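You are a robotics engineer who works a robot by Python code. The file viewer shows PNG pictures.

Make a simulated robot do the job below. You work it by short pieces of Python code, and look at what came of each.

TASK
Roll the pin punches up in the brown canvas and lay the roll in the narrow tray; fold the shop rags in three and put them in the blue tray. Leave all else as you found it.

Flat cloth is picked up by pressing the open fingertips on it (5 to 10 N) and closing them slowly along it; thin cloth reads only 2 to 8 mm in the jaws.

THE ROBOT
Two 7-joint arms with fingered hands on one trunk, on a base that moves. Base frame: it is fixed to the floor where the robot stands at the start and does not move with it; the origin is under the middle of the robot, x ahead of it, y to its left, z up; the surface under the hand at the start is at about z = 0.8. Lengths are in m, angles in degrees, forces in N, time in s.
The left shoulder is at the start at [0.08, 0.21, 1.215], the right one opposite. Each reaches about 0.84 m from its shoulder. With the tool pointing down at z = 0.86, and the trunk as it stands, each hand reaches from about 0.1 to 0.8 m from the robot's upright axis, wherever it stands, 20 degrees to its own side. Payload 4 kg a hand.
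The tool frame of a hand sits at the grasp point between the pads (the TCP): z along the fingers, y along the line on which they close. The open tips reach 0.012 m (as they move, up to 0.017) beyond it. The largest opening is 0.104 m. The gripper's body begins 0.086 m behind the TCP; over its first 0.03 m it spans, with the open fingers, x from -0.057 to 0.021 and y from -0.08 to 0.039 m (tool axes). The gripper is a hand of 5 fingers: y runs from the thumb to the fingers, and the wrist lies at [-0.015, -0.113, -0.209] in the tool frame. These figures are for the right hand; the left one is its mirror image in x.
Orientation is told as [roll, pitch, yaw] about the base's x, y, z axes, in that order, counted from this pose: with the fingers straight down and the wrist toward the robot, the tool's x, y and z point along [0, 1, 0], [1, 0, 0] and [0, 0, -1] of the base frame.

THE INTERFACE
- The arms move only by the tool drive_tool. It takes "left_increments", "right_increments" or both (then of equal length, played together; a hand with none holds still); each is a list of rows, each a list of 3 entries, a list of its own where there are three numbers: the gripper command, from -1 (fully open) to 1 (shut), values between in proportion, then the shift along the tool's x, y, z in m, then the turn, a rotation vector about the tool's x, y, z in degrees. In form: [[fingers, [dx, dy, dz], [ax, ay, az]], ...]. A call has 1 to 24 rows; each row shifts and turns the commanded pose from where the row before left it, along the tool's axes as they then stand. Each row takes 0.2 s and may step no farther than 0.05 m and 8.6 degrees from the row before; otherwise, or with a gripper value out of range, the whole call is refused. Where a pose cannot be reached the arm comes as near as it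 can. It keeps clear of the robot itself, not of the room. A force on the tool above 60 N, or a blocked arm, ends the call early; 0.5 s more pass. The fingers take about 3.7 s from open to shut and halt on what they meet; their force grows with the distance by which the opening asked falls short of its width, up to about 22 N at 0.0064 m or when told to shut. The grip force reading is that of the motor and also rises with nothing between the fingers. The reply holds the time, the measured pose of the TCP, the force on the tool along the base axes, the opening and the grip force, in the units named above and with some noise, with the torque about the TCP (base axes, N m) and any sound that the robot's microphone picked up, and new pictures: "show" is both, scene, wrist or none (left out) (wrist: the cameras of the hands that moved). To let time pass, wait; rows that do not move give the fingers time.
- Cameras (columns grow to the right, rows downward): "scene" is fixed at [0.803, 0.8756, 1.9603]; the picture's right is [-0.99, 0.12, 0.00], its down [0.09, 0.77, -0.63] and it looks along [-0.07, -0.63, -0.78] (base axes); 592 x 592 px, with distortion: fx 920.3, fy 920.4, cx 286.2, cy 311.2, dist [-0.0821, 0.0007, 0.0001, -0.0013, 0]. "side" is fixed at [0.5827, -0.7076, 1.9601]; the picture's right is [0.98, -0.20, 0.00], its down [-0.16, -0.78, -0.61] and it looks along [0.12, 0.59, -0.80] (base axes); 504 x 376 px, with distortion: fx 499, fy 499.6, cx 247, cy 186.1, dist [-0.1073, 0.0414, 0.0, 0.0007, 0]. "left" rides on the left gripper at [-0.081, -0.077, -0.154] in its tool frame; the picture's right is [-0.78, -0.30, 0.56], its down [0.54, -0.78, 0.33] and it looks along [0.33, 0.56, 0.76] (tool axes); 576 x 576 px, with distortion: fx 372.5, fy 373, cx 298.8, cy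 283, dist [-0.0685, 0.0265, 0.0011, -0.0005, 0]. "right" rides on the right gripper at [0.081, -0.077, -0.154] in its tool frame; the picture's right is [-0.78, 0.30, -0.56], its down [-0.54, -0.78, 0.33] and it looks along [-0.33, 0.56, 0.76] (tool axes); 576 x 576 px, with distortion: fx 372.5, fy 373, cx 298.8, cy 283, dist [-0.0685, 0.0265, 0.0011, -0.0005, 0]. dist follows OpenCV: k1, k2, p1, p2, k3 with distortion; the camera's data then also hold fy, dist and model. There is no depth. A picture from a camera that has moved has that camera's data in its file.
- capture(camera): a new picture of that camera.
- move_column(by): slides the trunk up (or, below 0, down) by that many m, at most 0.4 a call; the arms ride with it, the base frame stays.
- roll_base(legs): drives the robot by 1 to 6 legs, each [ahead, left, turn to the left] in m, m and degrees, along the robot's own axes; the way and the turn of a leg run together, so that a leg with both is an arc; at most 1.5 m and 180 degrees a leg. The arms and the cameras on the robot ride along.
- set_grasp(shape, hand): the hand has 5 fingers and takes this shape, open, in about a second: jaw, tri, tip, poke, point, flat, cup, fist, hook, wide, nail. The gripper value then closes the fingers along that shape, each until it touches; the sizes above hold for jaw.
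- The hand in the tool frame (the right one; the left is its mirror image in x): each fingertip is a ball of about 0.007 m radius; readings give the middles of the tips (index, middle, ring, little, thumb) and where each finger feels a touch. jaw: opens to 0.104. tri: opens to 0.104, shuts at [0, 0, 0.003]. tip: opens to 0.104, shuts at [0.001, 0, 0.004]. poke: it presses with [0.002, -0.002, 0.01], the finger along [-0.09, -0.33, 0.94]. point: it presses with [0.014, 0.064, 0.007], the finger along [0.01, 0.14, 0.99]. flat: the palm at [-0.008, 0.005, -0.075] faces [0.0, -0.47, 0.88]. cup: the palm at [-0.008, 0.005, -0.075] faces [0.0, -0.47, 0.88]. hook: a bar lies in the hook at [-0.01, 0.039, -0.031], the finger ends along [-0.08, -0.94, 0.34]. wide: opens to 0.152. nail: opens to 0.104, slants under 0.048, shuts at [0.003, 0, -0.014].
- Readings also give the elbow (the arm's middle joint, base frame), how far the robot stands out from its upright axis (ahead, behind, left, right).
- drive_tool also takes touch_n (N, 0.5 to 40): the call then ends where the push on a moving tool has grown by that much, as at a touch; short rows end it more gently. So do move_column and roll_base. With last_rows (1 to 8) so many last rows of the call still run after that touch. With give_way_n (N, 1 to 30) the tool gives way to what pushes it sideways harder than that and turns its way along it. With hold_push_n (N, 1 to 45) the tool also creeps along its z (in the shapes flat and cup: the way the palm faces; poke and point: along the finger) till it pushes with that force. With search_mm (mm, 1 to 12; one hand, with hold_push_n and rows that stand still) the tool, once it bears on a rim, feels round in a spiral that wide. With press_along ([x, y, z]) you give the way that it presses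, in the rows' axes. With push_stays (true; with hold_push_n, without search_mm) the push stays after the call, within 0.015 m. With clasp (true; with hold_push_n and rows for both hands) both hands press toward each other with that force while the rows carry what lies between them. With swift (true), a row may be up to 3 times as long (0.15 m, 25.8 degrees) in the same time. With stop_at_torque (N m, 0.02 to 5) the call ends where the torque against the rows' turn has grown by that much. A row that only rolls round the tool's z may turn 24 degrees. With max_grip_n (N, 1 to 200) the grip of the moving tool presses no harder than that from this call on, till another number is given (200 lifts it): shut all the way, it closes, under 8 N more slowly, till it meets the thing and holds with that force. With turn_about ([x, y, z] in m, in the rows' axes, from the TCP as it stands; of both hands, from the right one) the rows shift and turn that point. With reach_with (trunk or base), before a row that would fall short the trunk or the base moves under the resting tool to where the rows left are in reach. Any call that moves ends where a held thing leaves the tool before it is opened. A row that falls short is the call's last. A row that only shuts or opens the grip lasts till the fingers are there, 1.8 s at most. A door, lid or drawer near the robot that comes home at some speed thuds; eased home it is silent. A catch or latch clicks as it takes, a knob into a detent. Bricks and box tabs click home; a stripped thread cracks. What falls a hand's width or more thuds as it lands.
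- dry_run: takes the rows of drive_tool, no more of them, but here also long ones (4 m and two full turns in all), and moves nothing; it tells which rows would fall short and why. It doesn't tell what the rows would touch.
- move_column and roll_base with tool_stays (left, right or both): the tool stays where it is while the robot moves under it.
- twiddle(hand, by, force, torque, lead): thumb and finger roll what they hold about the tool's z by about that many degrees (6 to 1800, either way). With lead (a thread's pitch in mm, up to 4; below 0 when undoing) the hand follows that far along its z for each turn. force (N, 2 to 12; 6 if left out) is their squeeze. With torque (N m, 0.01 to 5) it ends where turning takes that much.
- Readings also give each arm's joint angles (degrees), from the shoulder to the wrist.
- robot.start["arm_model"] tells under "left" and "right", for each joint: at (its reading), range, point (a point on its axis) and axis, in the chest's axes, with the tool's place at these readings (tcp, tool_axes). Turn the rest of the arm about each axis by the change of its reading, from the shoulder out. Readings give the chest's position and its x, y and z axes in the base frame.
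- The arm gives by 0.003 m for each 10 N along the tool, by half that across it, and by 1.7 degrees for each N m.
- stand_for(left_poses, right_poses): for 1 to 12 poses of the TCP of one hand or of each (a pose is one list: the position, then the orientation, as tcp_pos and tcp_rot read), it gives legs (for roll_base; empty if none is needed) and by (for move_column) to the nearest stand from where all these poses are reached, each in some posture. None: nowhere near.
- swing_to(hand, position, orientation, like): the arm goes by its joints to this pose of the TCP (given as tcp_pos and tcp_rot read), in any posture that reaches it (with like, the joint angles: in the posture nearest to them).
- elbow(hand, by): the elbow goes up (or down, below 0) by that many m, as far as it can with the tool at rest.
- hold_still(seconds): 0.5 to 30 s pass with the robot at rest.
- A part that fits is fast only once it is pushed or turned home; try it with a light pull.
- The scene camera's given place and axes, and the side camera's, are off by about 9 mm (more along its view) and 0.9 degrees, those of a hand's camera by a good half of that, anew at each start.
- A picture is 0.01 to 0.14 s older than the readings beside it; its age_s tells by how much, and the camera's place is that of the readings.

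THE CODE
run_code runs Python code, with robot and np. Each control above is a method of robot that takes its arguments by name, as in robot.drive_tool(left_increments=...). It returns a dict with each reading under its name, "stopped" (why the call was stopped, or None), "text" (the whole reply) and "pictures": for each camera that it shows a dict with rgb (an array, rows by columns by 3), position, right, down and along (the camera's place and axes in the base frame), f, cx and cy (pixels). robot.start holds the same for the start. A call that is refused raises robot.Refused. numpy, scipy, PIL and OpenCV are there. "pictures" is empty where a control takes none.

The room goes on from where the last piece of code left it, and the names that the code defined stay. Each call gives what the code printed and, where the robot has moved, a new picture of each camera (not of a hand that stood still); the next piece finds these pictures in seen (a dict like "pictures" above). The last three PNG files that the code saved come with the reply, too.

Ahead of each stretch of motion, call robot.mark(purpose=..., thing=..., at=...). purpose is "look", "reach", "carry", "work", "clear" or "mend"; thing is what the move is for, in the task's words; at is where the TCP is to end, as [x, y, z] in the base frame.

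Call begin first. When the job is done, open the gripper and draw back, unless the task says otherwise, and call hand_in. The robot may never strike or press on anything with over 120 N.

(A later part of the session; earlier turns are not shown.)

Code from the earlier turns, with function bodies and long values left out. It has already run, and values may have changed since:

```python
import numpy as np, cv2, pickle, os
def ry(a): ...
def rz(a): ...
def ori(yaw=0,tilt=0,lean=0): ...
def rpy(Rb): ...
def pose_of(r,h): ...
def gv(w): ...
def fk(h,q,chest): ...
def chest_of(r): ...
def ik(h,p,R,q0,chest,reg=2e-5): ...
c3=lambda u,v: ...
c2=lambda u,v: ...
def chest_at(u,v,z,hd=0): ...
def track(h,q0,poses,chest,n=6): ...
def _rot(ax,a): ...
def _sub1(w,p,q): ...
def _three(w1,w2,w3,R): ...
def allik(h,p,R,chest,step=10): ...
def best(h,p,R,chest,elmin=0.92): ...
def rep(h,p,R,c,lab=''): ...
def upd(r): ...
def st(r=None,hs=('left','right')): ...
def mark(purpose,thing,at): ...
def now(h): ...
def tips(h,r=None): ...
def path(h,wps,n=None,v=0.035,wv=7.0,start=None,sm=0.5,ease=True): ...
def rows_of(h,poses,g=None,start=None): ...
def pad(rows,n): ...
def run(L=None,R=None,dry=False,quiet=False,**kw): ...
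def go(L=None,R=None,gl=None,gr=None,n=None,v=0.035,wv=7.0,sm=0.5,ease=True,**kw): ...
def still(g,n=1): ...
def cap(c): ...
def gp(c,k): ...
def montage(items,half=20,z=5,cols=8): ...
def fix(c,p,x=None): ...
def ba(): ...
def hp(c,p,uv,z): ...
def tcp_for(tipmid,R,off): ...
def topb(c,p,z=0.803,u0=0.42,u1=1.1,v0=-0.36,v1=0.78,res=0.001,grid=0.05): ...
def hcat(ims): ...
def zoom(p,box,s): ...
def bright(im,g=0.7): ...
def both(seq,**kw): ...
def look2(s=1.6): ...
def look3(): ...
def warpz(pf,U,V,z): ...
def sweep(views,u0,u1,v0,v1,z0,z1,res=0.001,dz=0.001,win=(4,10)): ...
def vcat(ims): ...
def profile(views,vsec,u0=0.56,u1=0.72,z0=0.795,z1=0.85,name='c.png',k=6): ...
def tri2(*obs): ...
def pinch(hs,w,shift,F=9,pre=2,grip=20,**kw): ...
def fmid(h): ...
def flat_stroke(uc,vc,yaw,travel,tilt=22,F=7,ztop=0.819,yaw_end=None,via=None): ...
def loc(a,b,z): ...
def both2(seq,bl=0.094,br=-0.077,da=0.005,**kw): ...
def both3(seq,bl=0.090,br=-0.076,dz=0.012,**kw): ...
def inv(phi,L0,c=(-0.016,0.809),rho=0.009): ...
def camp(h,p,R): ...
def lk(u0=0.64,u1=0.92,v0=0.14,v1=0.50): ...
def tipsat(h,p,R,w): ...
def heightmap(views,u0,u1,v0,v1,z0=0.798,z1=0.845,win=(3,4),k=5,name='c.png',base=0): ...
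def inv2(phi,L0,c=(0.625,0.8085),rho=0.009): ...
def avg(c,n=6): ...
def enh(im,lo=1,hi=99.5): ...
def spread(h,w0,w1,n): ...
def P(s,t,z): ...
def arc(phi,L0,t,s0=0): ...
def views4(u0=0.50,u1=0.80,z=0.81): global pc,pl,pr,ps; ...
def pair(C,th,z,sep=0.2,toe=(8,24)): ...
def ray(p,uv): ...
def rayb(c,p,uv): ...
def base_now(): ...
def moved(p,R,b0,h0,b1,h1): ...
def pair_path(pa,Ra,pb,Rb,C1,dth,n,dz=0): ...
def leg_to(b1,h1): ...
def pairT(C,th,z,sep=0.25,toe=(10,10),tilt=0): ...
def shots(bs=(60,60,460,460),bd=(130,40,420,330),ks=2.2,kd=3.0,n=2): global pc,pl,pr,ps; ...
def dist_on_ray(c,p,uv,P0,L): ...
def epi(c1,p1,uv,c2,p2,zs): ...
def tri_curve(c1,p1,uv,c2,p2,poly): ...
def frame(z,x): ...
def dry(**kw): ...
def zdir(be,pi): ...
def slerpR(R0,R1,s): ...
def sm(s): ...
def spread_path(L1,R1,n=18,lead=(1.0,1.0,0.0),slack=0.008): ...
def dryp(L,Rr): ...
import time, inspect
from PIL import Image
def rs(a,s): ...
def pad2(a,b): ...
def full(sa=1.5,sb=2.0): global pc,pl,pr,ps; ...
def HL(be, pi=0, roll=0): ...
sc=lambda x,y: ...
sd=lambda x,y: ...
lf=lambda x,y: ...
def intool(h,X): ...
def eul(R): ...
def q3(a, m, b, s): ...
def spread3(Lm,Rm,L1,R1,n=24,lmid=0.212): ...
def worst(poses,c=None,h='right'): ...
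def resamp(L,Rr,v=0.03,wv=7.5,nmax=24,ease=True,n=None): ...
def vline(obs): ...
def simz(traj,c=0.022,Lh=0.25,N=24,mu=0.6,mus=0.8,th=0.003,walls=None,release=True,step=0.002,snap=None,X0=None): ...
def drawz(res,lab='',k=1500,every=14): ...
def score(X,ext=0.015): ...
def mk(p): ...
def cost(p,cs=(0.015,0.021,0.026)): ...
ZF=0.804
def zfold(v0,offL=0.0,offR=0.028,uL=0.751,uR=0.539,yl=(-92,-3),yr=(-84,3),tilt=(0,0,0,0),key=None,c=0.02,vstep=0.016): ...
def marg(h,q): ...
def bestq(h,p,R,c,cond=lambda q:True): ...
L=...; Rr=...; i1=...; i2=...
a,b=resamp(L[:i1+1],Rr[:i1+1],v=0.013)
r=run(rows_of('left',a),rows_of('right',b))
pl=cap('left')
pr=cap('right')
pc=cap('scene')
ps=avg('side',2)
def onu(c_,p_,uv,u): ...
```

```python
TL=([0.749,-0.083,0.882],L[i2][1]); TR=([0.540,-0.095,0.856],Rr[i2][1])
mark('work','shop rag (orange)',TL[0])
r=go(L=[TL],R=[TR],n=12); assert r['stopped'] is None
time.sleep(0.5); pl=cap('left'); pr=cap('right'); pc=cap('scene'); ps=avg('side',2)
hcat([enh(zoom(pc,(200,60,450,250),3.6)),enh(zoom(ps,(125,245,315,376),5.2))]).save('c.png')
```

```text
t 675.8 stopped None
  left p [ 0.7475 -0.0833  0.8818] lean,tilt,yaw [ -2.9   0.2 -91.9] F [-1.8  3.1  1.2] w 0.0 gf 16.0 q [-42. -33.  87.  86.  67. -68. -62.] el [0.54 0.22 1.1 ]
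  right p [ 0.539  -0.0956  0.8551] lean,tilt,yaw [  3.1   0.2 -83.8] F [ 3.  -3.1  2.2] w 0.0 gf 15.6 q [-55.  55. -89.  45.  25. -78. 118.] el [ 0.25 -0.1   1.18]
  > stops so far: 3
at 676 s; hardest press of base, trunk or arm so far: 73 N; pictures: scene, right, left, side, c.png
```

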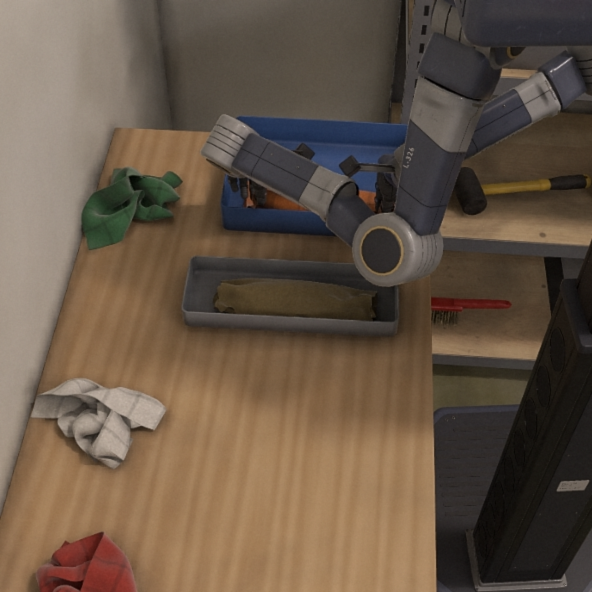

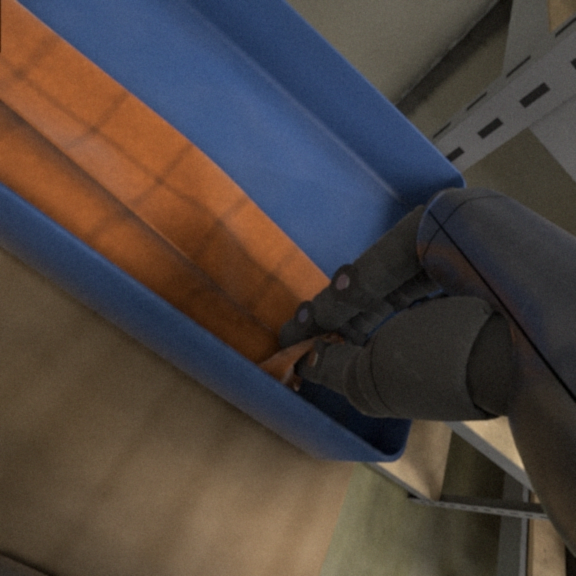

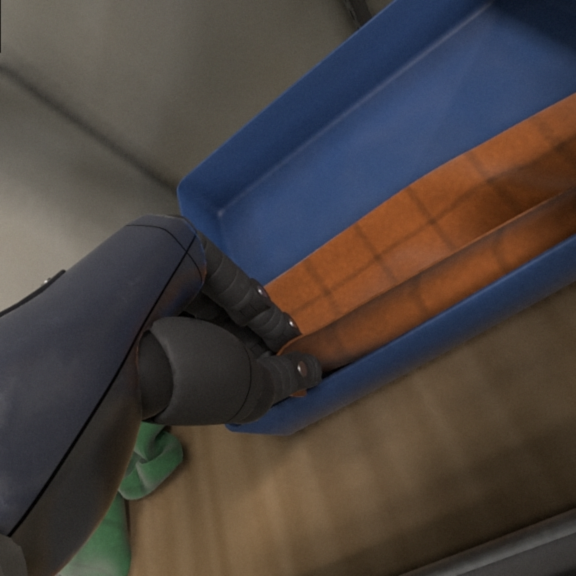

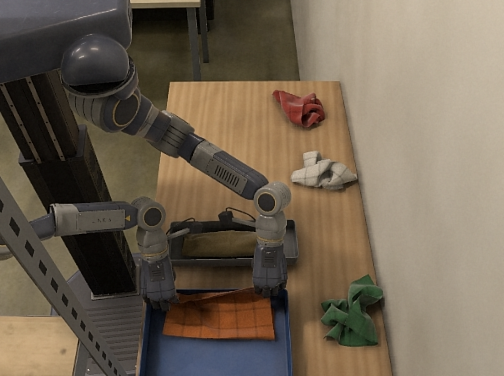

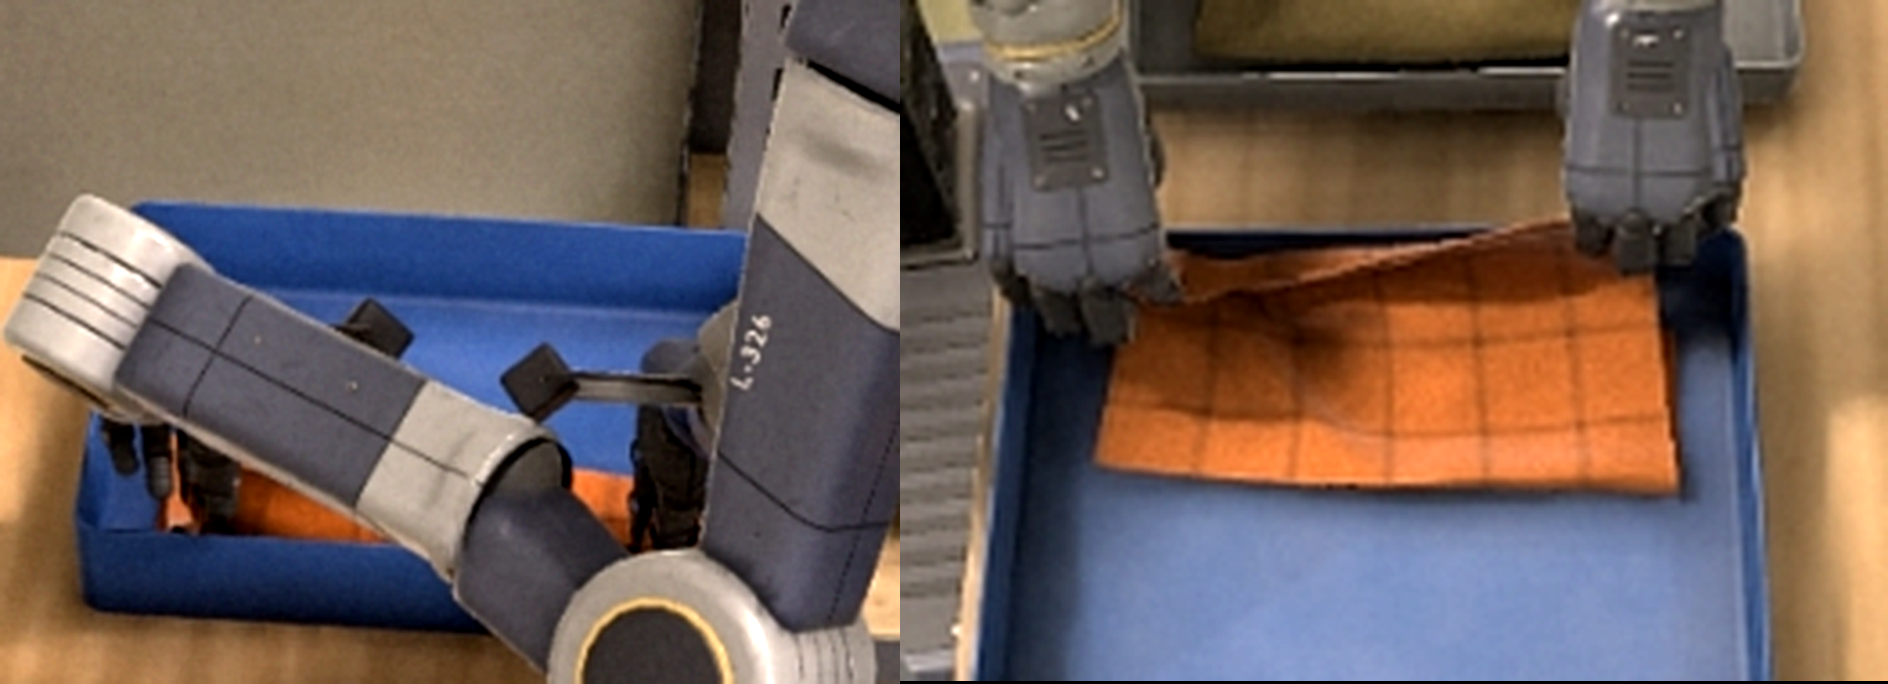

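```python
sd=lambda x,y:(125+(x-900)/5.2,245+y/5.2)
for nm,z,pts in [('fold',0.812,[(1095,463),(1300,482),(1490,486),(1678,493)]),('line3',0.82,[(1105,405),(1300,420),(1482,433),(1668,420)]),('line4',0.815,[(1140,315),(1300,340),(1478,340),(1660,328)])]:
    print(nm,[hp('side',ps,sd(*q),z)[:2].round(3).tolist() for q in pts])
print('3x', tri2(('side',ps,sd(1482,433)),('left',pl,(378,258))), tri2(('side',ps,sd(1210,412)),('right',pr,(222,218))))
```

```text
fold [[0.513, -0.167], [0.608, -0.178], [0.696, -0.181], [0.782, -0.187]]
line3 [[0.517, -0.142], [0.608, -0.151], [0.692, -0.159], [0.778, -0.155]]
line4 [[0.53, -0.095], [0.607, -0.109], [0.691, -0.111], [0.778, -0.107]]
3x (array([ 0.6928, -0.1533,  0.8056]), [0.0006, 0.0006]) (array([ 0.5879, -0.1476,  0.8299]), [0.0205, 0.0205])
at 676 s; hardest press of base, trunk or arm so far: 73 N; pictures: none, as the robot has not moved
```

```python
TL=([0.749,-0.167,0.843],L[i2][1]); TR=([0.540,-0.146,0.841],Rr[i2][1])
mark('work','shop rag (orange)',TL[0])
r=go(L=[([0.749,-0.125,0.868],TL[1]),TL],R=[([0.540,-0.12,0.852],TR[1]),TR],n=9); assert r['stopped'] is None
time.sleep(0.5); pl=cap('left'); pr=cap('right'); pc=cap('scene'); ps=avg('side',2)
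hcat([enh(zoom(pc,(200,60,450,250),3.6)),enh(zoom(ps,(125,245,315,376),5.2))]).save('c.png')
```

```text
t 678.2 stopped None
  left p [ 0.7501 -0.1673  0.8435] lean,tilt,yaw [ -3.1  -0.  -91.9] F [-1.1  2.7  1.5] w 0.0 gf 16.0 q [-65. -32.  94.  74.  65. -57. -56.] el [0.58 0.17 1.09]
  right p [ 0.54   -0.1469  0.8412] lean,tilt,yaw [  3.    0.2 -83.7] F [ 2.8 -1.4  1.7] w 0.0 gf 16.3 q [-52.  55. -90.  39.  26. -71. 114.] el [ 0.24 -0.11  1.18]
  > stops so far: 3
at 678 s; hardest press of base, trunk or arm so far: 73 N; pictures: scene, right, left, side, c.png
```

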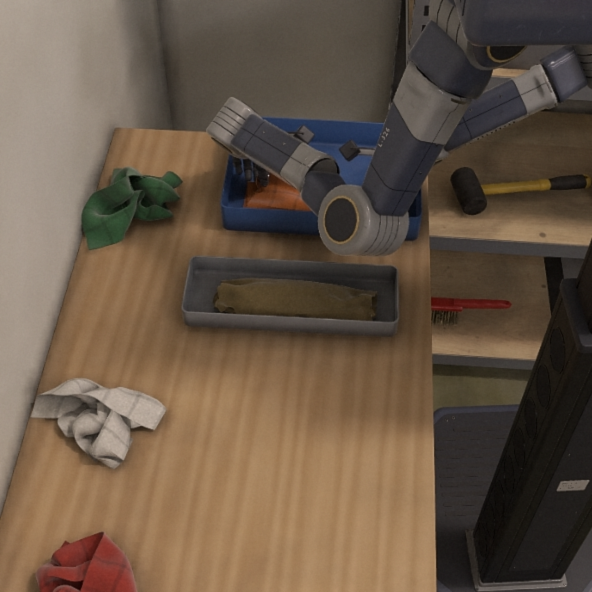

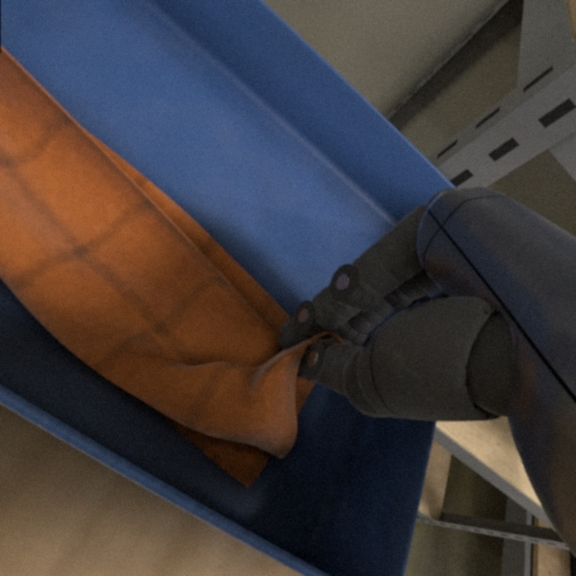

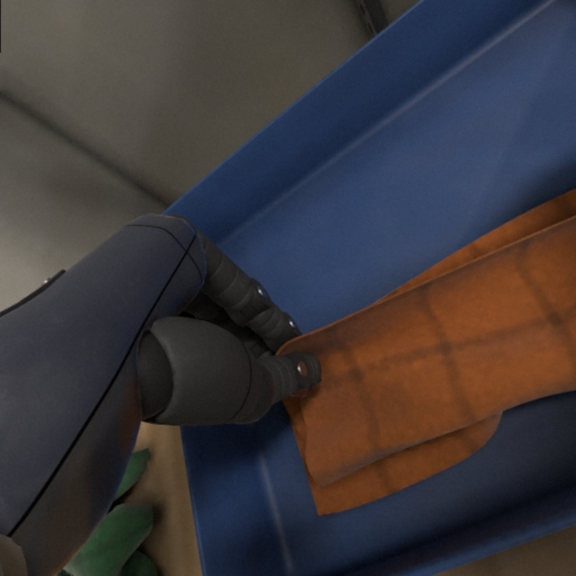

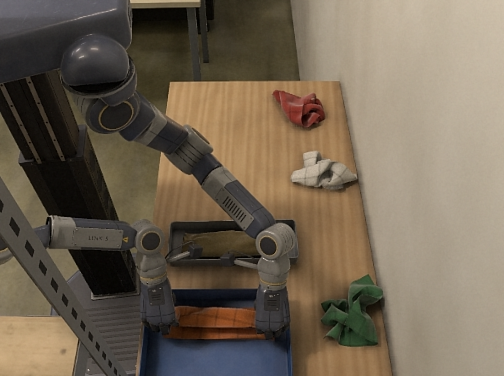

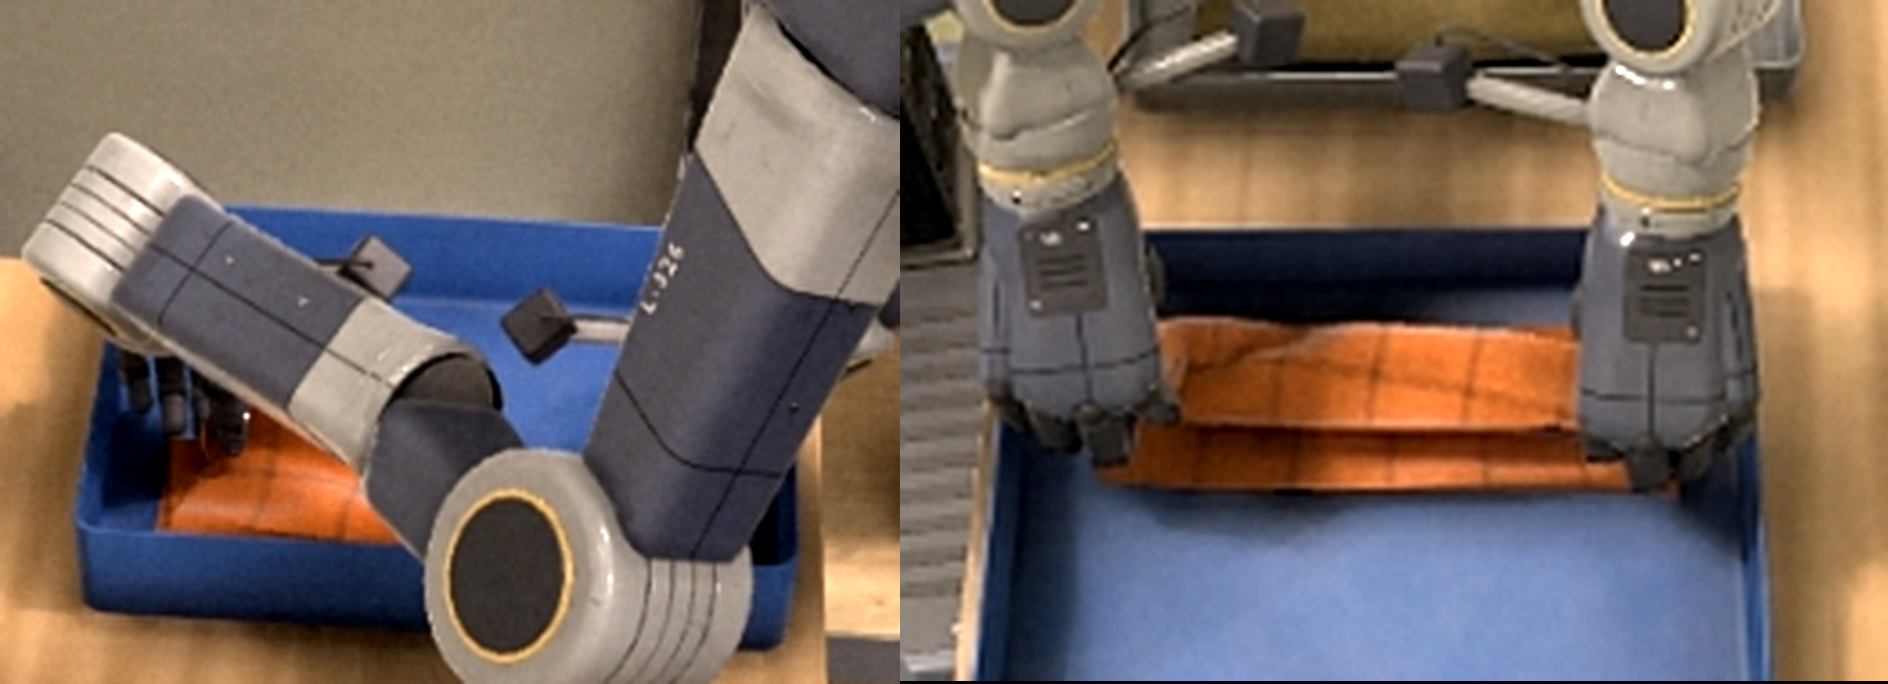

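```python
(pa,Ra),(pb,Rb)=now('left'),now('right')
mark('clear','shop rag (orange)',pa+[0,-0.02,0.10])
r=go(L=[(pa+[0,-0.010,-0.001],Ra)],R=[(pb+[0,-0.010,0.0],Rb)],gl=gv(0.028),gr=gv(0.028),n=6); assert r['stopped'] is None
r=go(L=[(pa+[0,-0.022,0.012],Ra),(pa+[0,-0.025,0.10],Ra)],R=[(pb+[0,-0.024,0.012],Rb),(pb+[0,-0.03,0.10],Rb)],n=8); assert r['stopped'] is None
time.sleep(0.5); pl=cap('left'); pr=cap('right'); pc=cap('scene'); ps=avg('side',2)
hcat([enh(zoom(pc,(200,60,450,250),3.6)),enh(zoom(ps,(125,245,315,376),5.2))]).save('c.png')
```

```text
t 679.7 stopped None
  left p [ 0.7508 -0.1772  0.8423] lean,tilt,yaw [ -3.1  -0.  -91.9] F [1.2 1.7 1.3] w 0.0297 gf 0.0 q [-68. -32.  95.  73.  65. -56. -55.] el [0.59 0.17 1.1 ]
  right p [ 0.5403 -0.1561  0.8413] lean,tilt,yaw [  2.9   0.2 -83.7] F [ 1.4  1.1 -0.7] w 0.0289 gf 0.0 q [-51.  55. -90.  39.  26. -70. 113.] el [ 0.24 -0.12  1.18]
  > stops so far: 3
t 681.9 stopped None
  left p [ 0.75   -0.1924  0.944 ] lean,tilt,yaw [ -3.1  -0.  -92. ] F [-0.3  0.5  1.1] w 0.0297 gf 0.1 q [-70. -39.  99.  88.  64. -66. -40.] el [0.62 0.18 1.12]
  right p [ 0.539  -0.1773  0.9412] lean,tilt,yaw [  3.    0.2 -83.7] F [ 1.7 -1.3  0.1] w 0.0289 gf 0.1 q [-41.  63. -90.  57.  29. -83. 108.] el [ 0.22 -0.17  1.21]
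  > stops so far: 3
at 682 s; hardest press of base, trunk or arm so far: 73 N; pictures: scene, right, left, side, c.png
```

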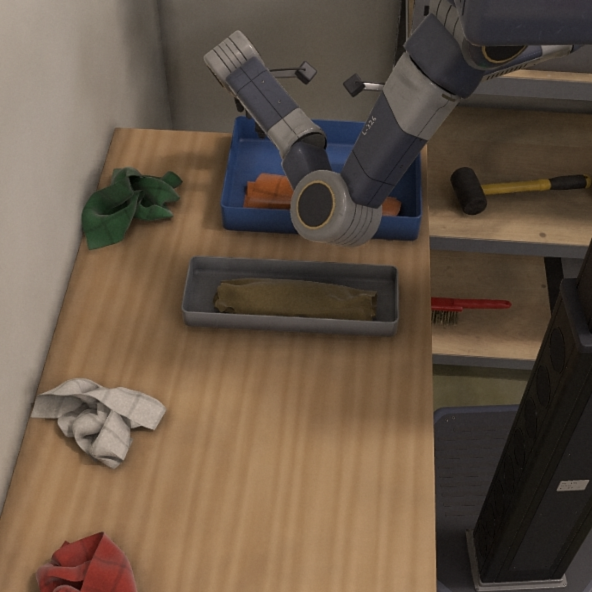

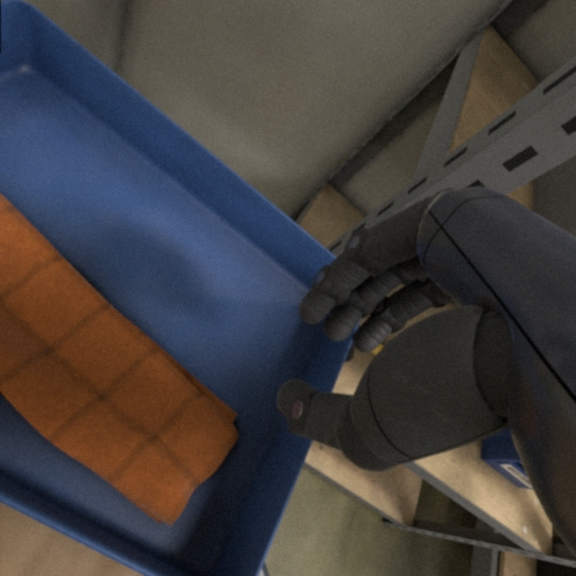

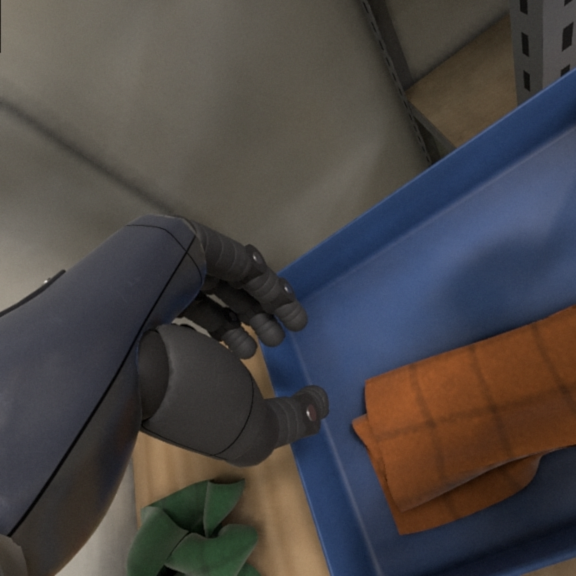

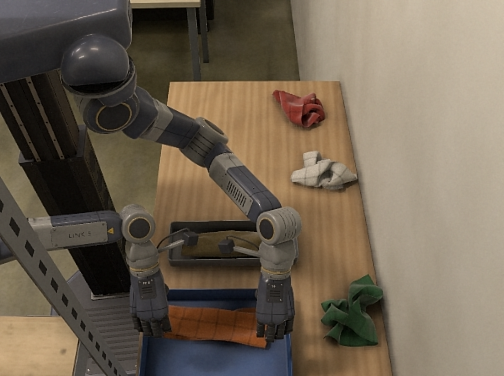

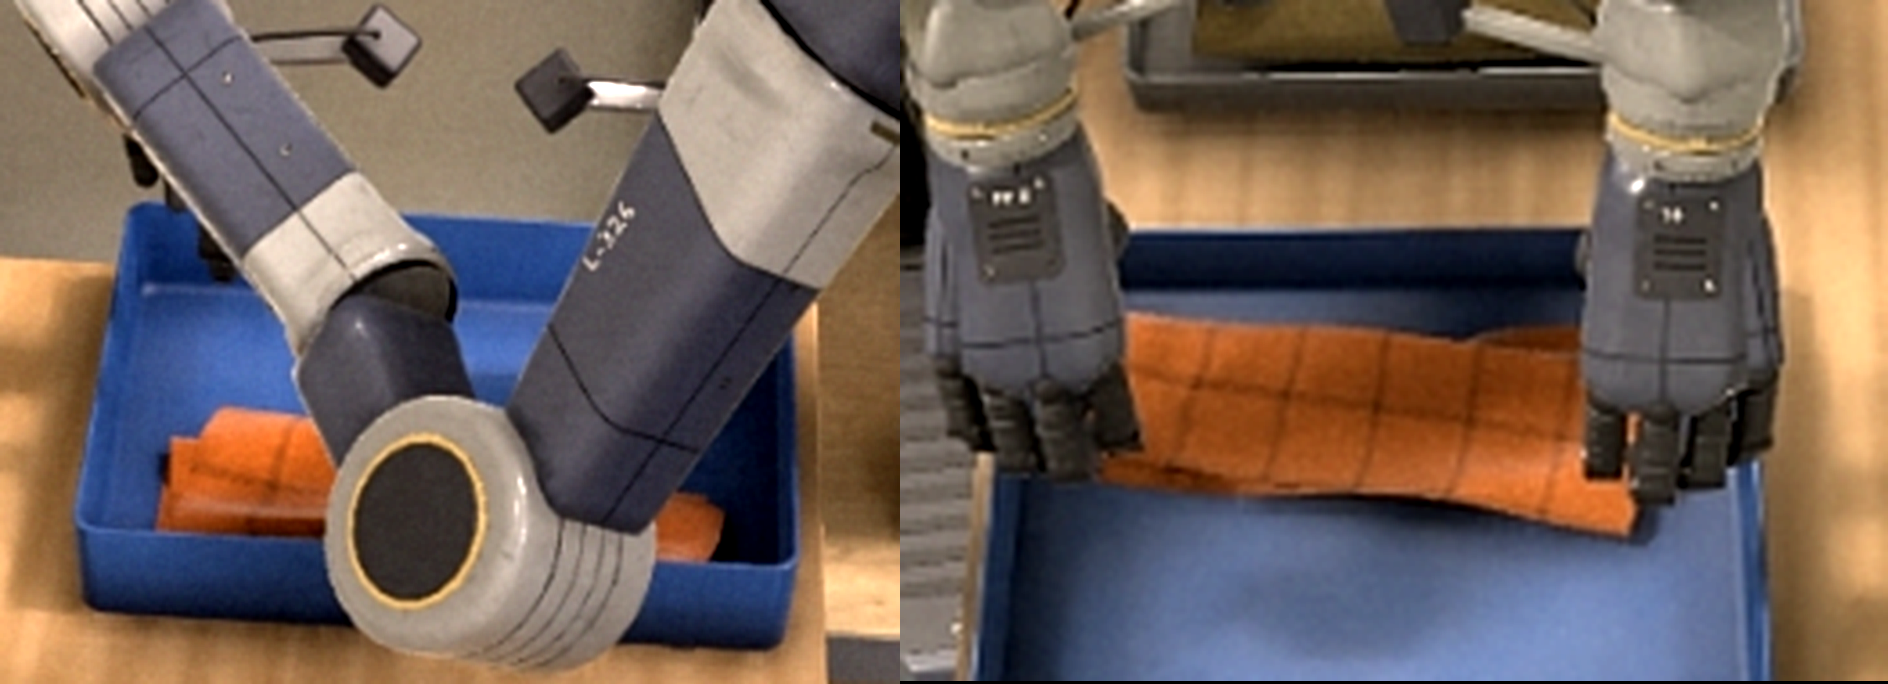

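```python
hcat([enh(topb('left',pl,0.815,0.46,0.83,-0.32,-0.05,0.0005,0.05) if not isinstance(topb('left',pl,0.815,0.46,0.83,-0.32,-0.05,0.0005,0.05),np.ndarray) else Image.fromarray(topb('left',pl,0.815,0.46,0.83,-0.32,-0.05,0.0005,0.05))) ,enh(topb('right',pr,0.815,0.46,0.83,-0.32,-0.05,0.0005,0.05)),enh(topb('side',ps,0.815,0.46,0.83,-0.32,-0.05,0.0005,0.05))]).save('c.png')
print('A',tri2(('left',pl,(365,381)),('side',ps,sd(1632,535)),('scene',pc,(200+217/3.6,60+408/3.6))))
print('fold1 L',tri2(('left',pl,(352,422)),('scene',pc,(200+170/3.6,60+438/3.6))))
print('B',tri2(('right',pr,(239,433)),('scene',pc,(200+724/3.6,60+515/3.6))))
```

```text
A (array([ 0.7589, -0.2068,  0.816 ]), [0.0016, 0.0009, 0.0011])
fold1 L (array([ 0.7802, -0.1811,  0.82  ]), [0.0001, 0.0001])
B (array([ 0.504 , -0.1608,  0.8035]), [0.0008, 0.0008])
at 682 s; hardest press of base, trunk or arm so far: 73 N; pictures: c.png
```

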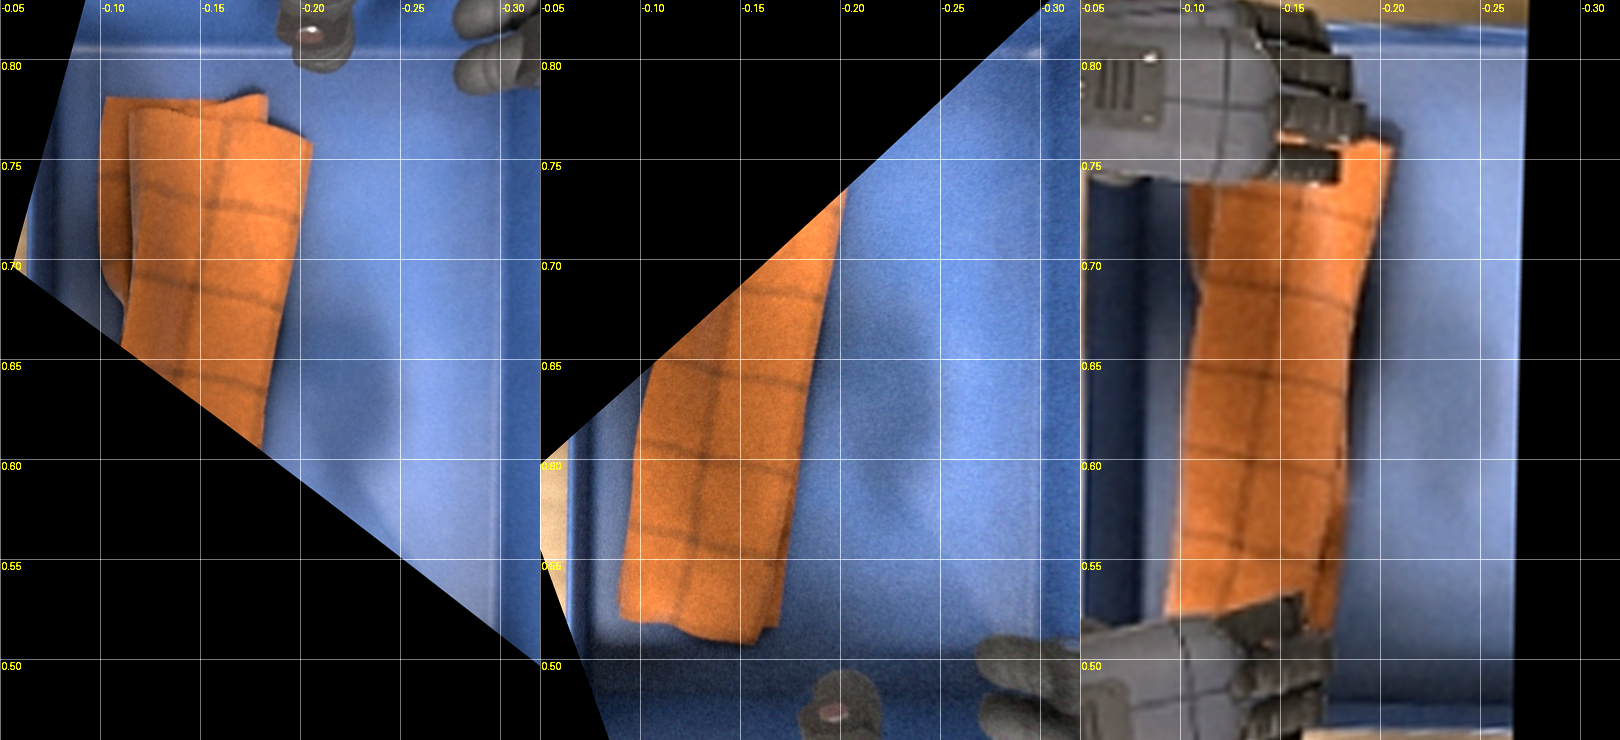

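```python
pc=avg('scene',6); ps=avg('side',8)
hcat([enh(bright(zoom(pc,(70,150,195,262),8))),enh(bright(zoom(ps,(310,265,395,355),10)))]).save('a.png')
hcat([enh(bright(zoom(pc,(20,365,175,480),6))),enh(bright(zoom(ps,(280,140,370,205),10)))]).save('b.png')
hcat([enh(bright(zoom(pc,(25,520,150,592),7))),enh(bright(zoom(ps,(262,80,340,138),12)))]).save('c.png')
```

```text
at 682 s; hardest press of base, trunk or arm so far: 73 N; pictures: a.png, b.png, c.png
```

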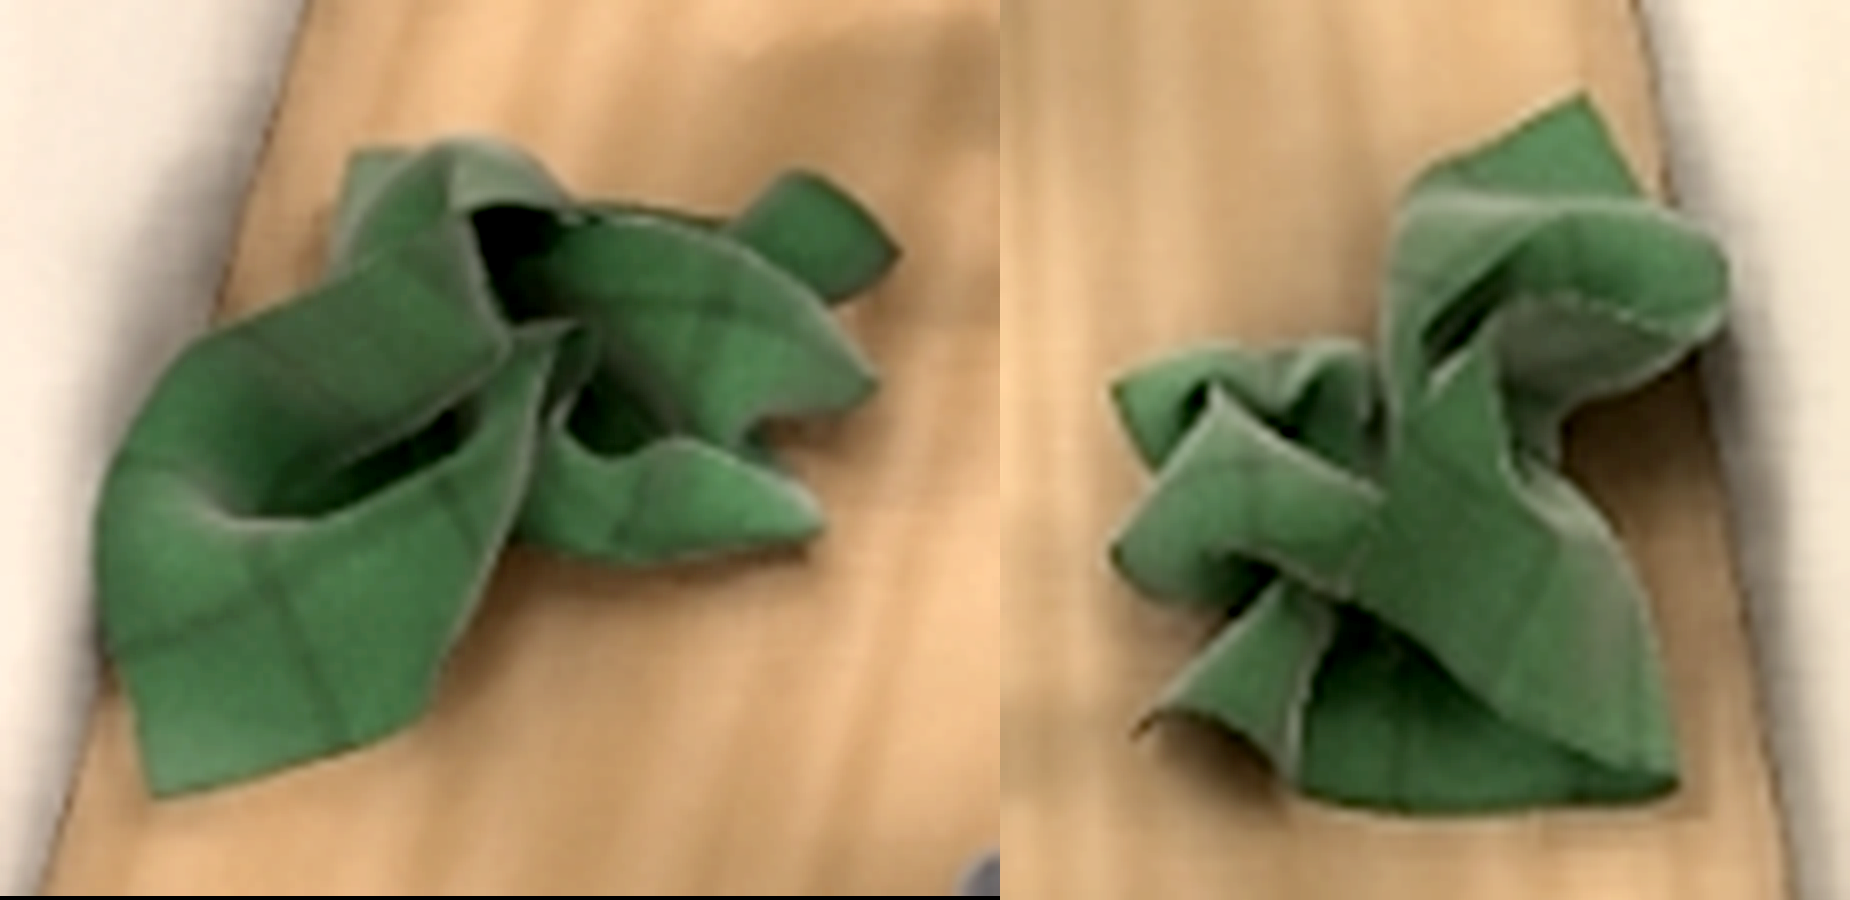

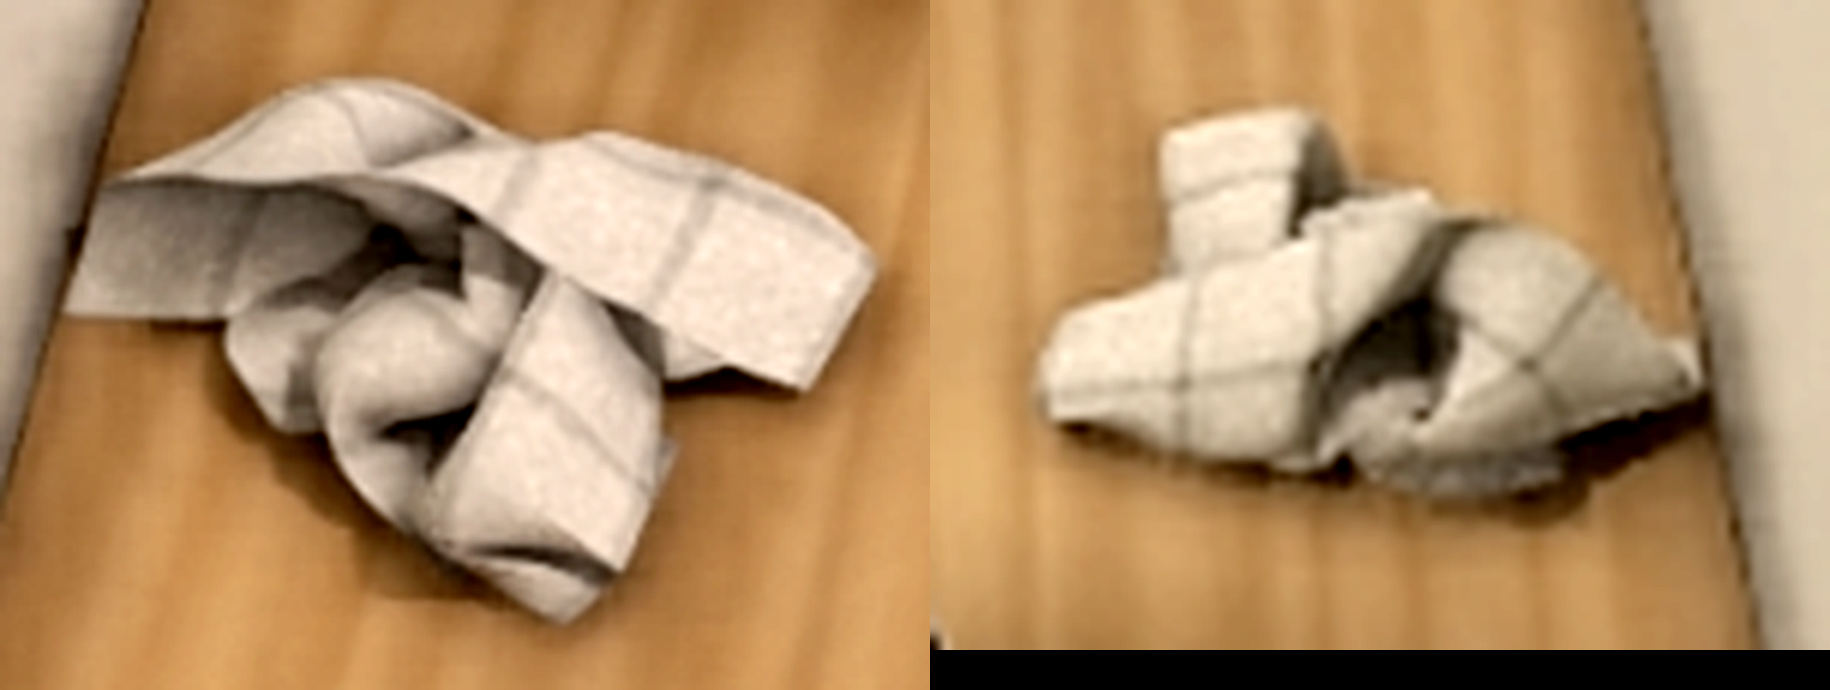

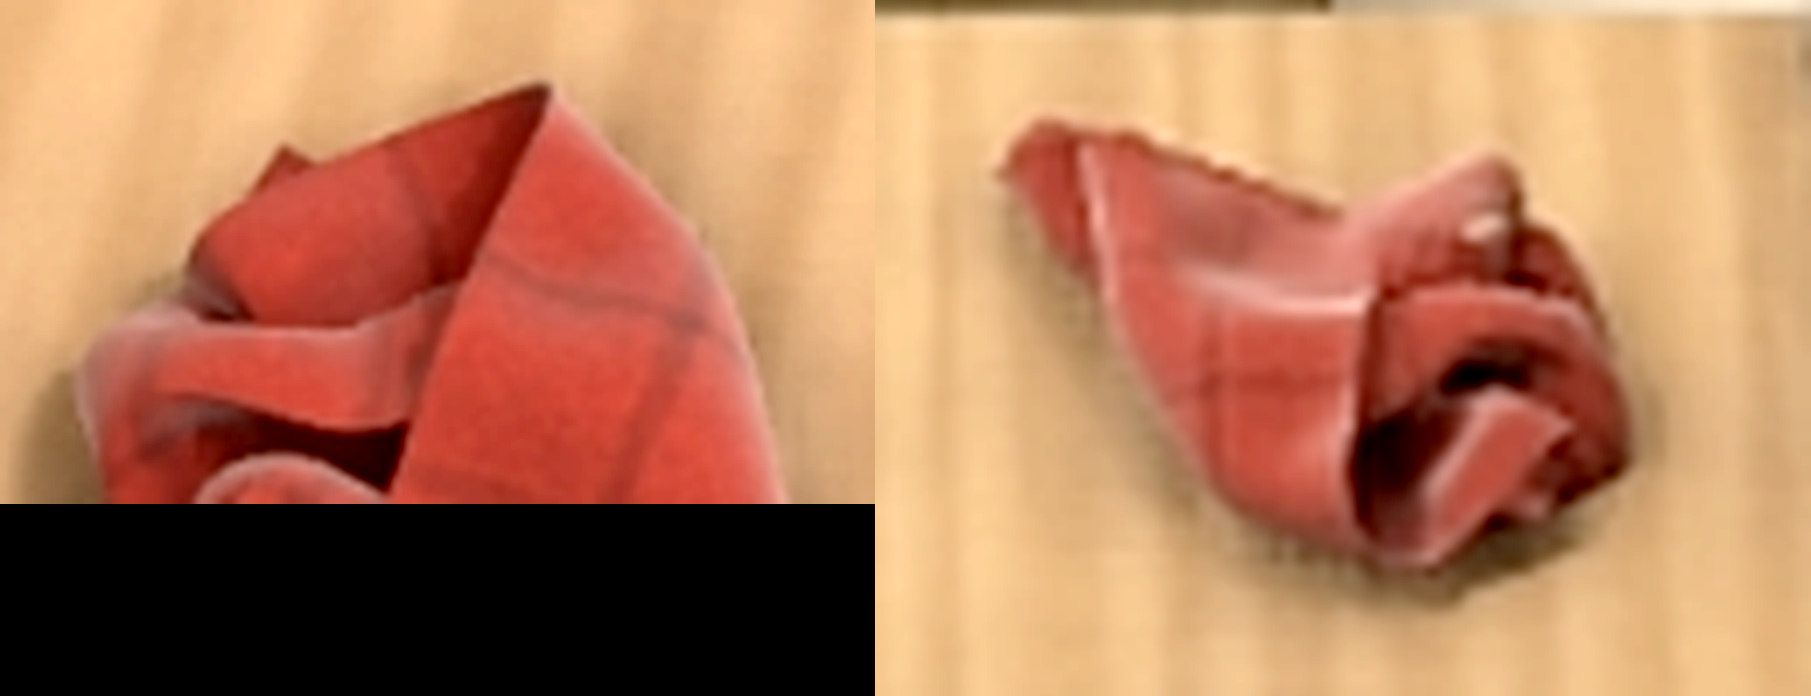

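```python
gs=lambda x,y:(70+x/8,150+y/8); gd=lambda x,y:(310+(x-1000)/10,265+y/10)
for nm,a,b in [('flap tip',(903,250),(1133,740)),('flap top',(800,172),(1215,715)),('tip2',(878,385),(1110,552)),('tip3',(825,525),(1110,385)),('flat corner',(155,798),(1583,90)),('far corner',(352,153),(1680,785)),('top pt',(505,350),(1485,320)),('top pt b',(455,205),(1500,480))]:
    print(nm,tri2(('scene',pc,gs(*a)),('side',ps,gd(*b))))
print([hp('side',ps,gd(*q),0.803).round(3) for q in [(1300,790),(1405,810),(1570,805),(1410,680)]])
```

```text
flap tip (array([ 0.8985, -0.1875,  0.808 ]), [0.0002, 0.0002])
flap top (array([ 0.9178, -0.1893,  0.8287]), [0.0024, 0.0024])
tip2 (array([ 0.8976, -0.141 ,  0.8109]), [0.0003, 0.0003])
tip3 (array([ 0.9029, -0.0971,  0.8108]), [0.0001, 0.0001])
flat corner (array([ 1.0373, -0.0156,  0.8027]), [0.0004, 0.0004])
far corner (array([ 1.0275, -0.2058,  0.8138]), [0.0001, 0.0001])
top pt (array([ 0.9787, -0.1044,  0.8553]), [0.0093, 0.0093])
top pt b (array([ 0.9861, -0.1447,  0.8568]), [0.001, 0.001])
[array([ 0.938, -0.2  ,  0.803]), array([ 0.963, -0.205,  0.803]), array([ 1.003, -0.206,  0.803]), array([ 0.969, -0.173,  0.803])]
at 682 s; hardest press of base, trunk or arm so far: 73 N; pictures: none, as the robot has not moved
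```

```python
T=([0.89,-0.06,0.935],ori(-25,12,0))
d=dry(L=[T]); print(d)
if d=='OK':
    mark('reach','shop rag (green)',T[0])
    r=go(L=[([0.82,-0.13,0.955],ori(-58,6,0)),T],gl=gv(0.034)); assert r['stopped'] is None
    pl=avg('left',3); enh(bright(zoom(pl,(200,60,576,436),3.5))).save('c.png')
```

```text
OK
t 684.5 stopped None
  left p [ 0.8893 -0.0599  0.9342] lean,tilt,yaw [  0.   12.  -24.7] F [-1.4  1.2  0.3] w 0.0348 gf 0.0 q [-42. -15. 103.  94.  15. -48.  -0.] el [0.49 0.15 1.06]
  > stops so far: 3
at 684 s; hardest press of base, trunk or arm so far: 73 N; pictures: scene, left, side, c.png
```

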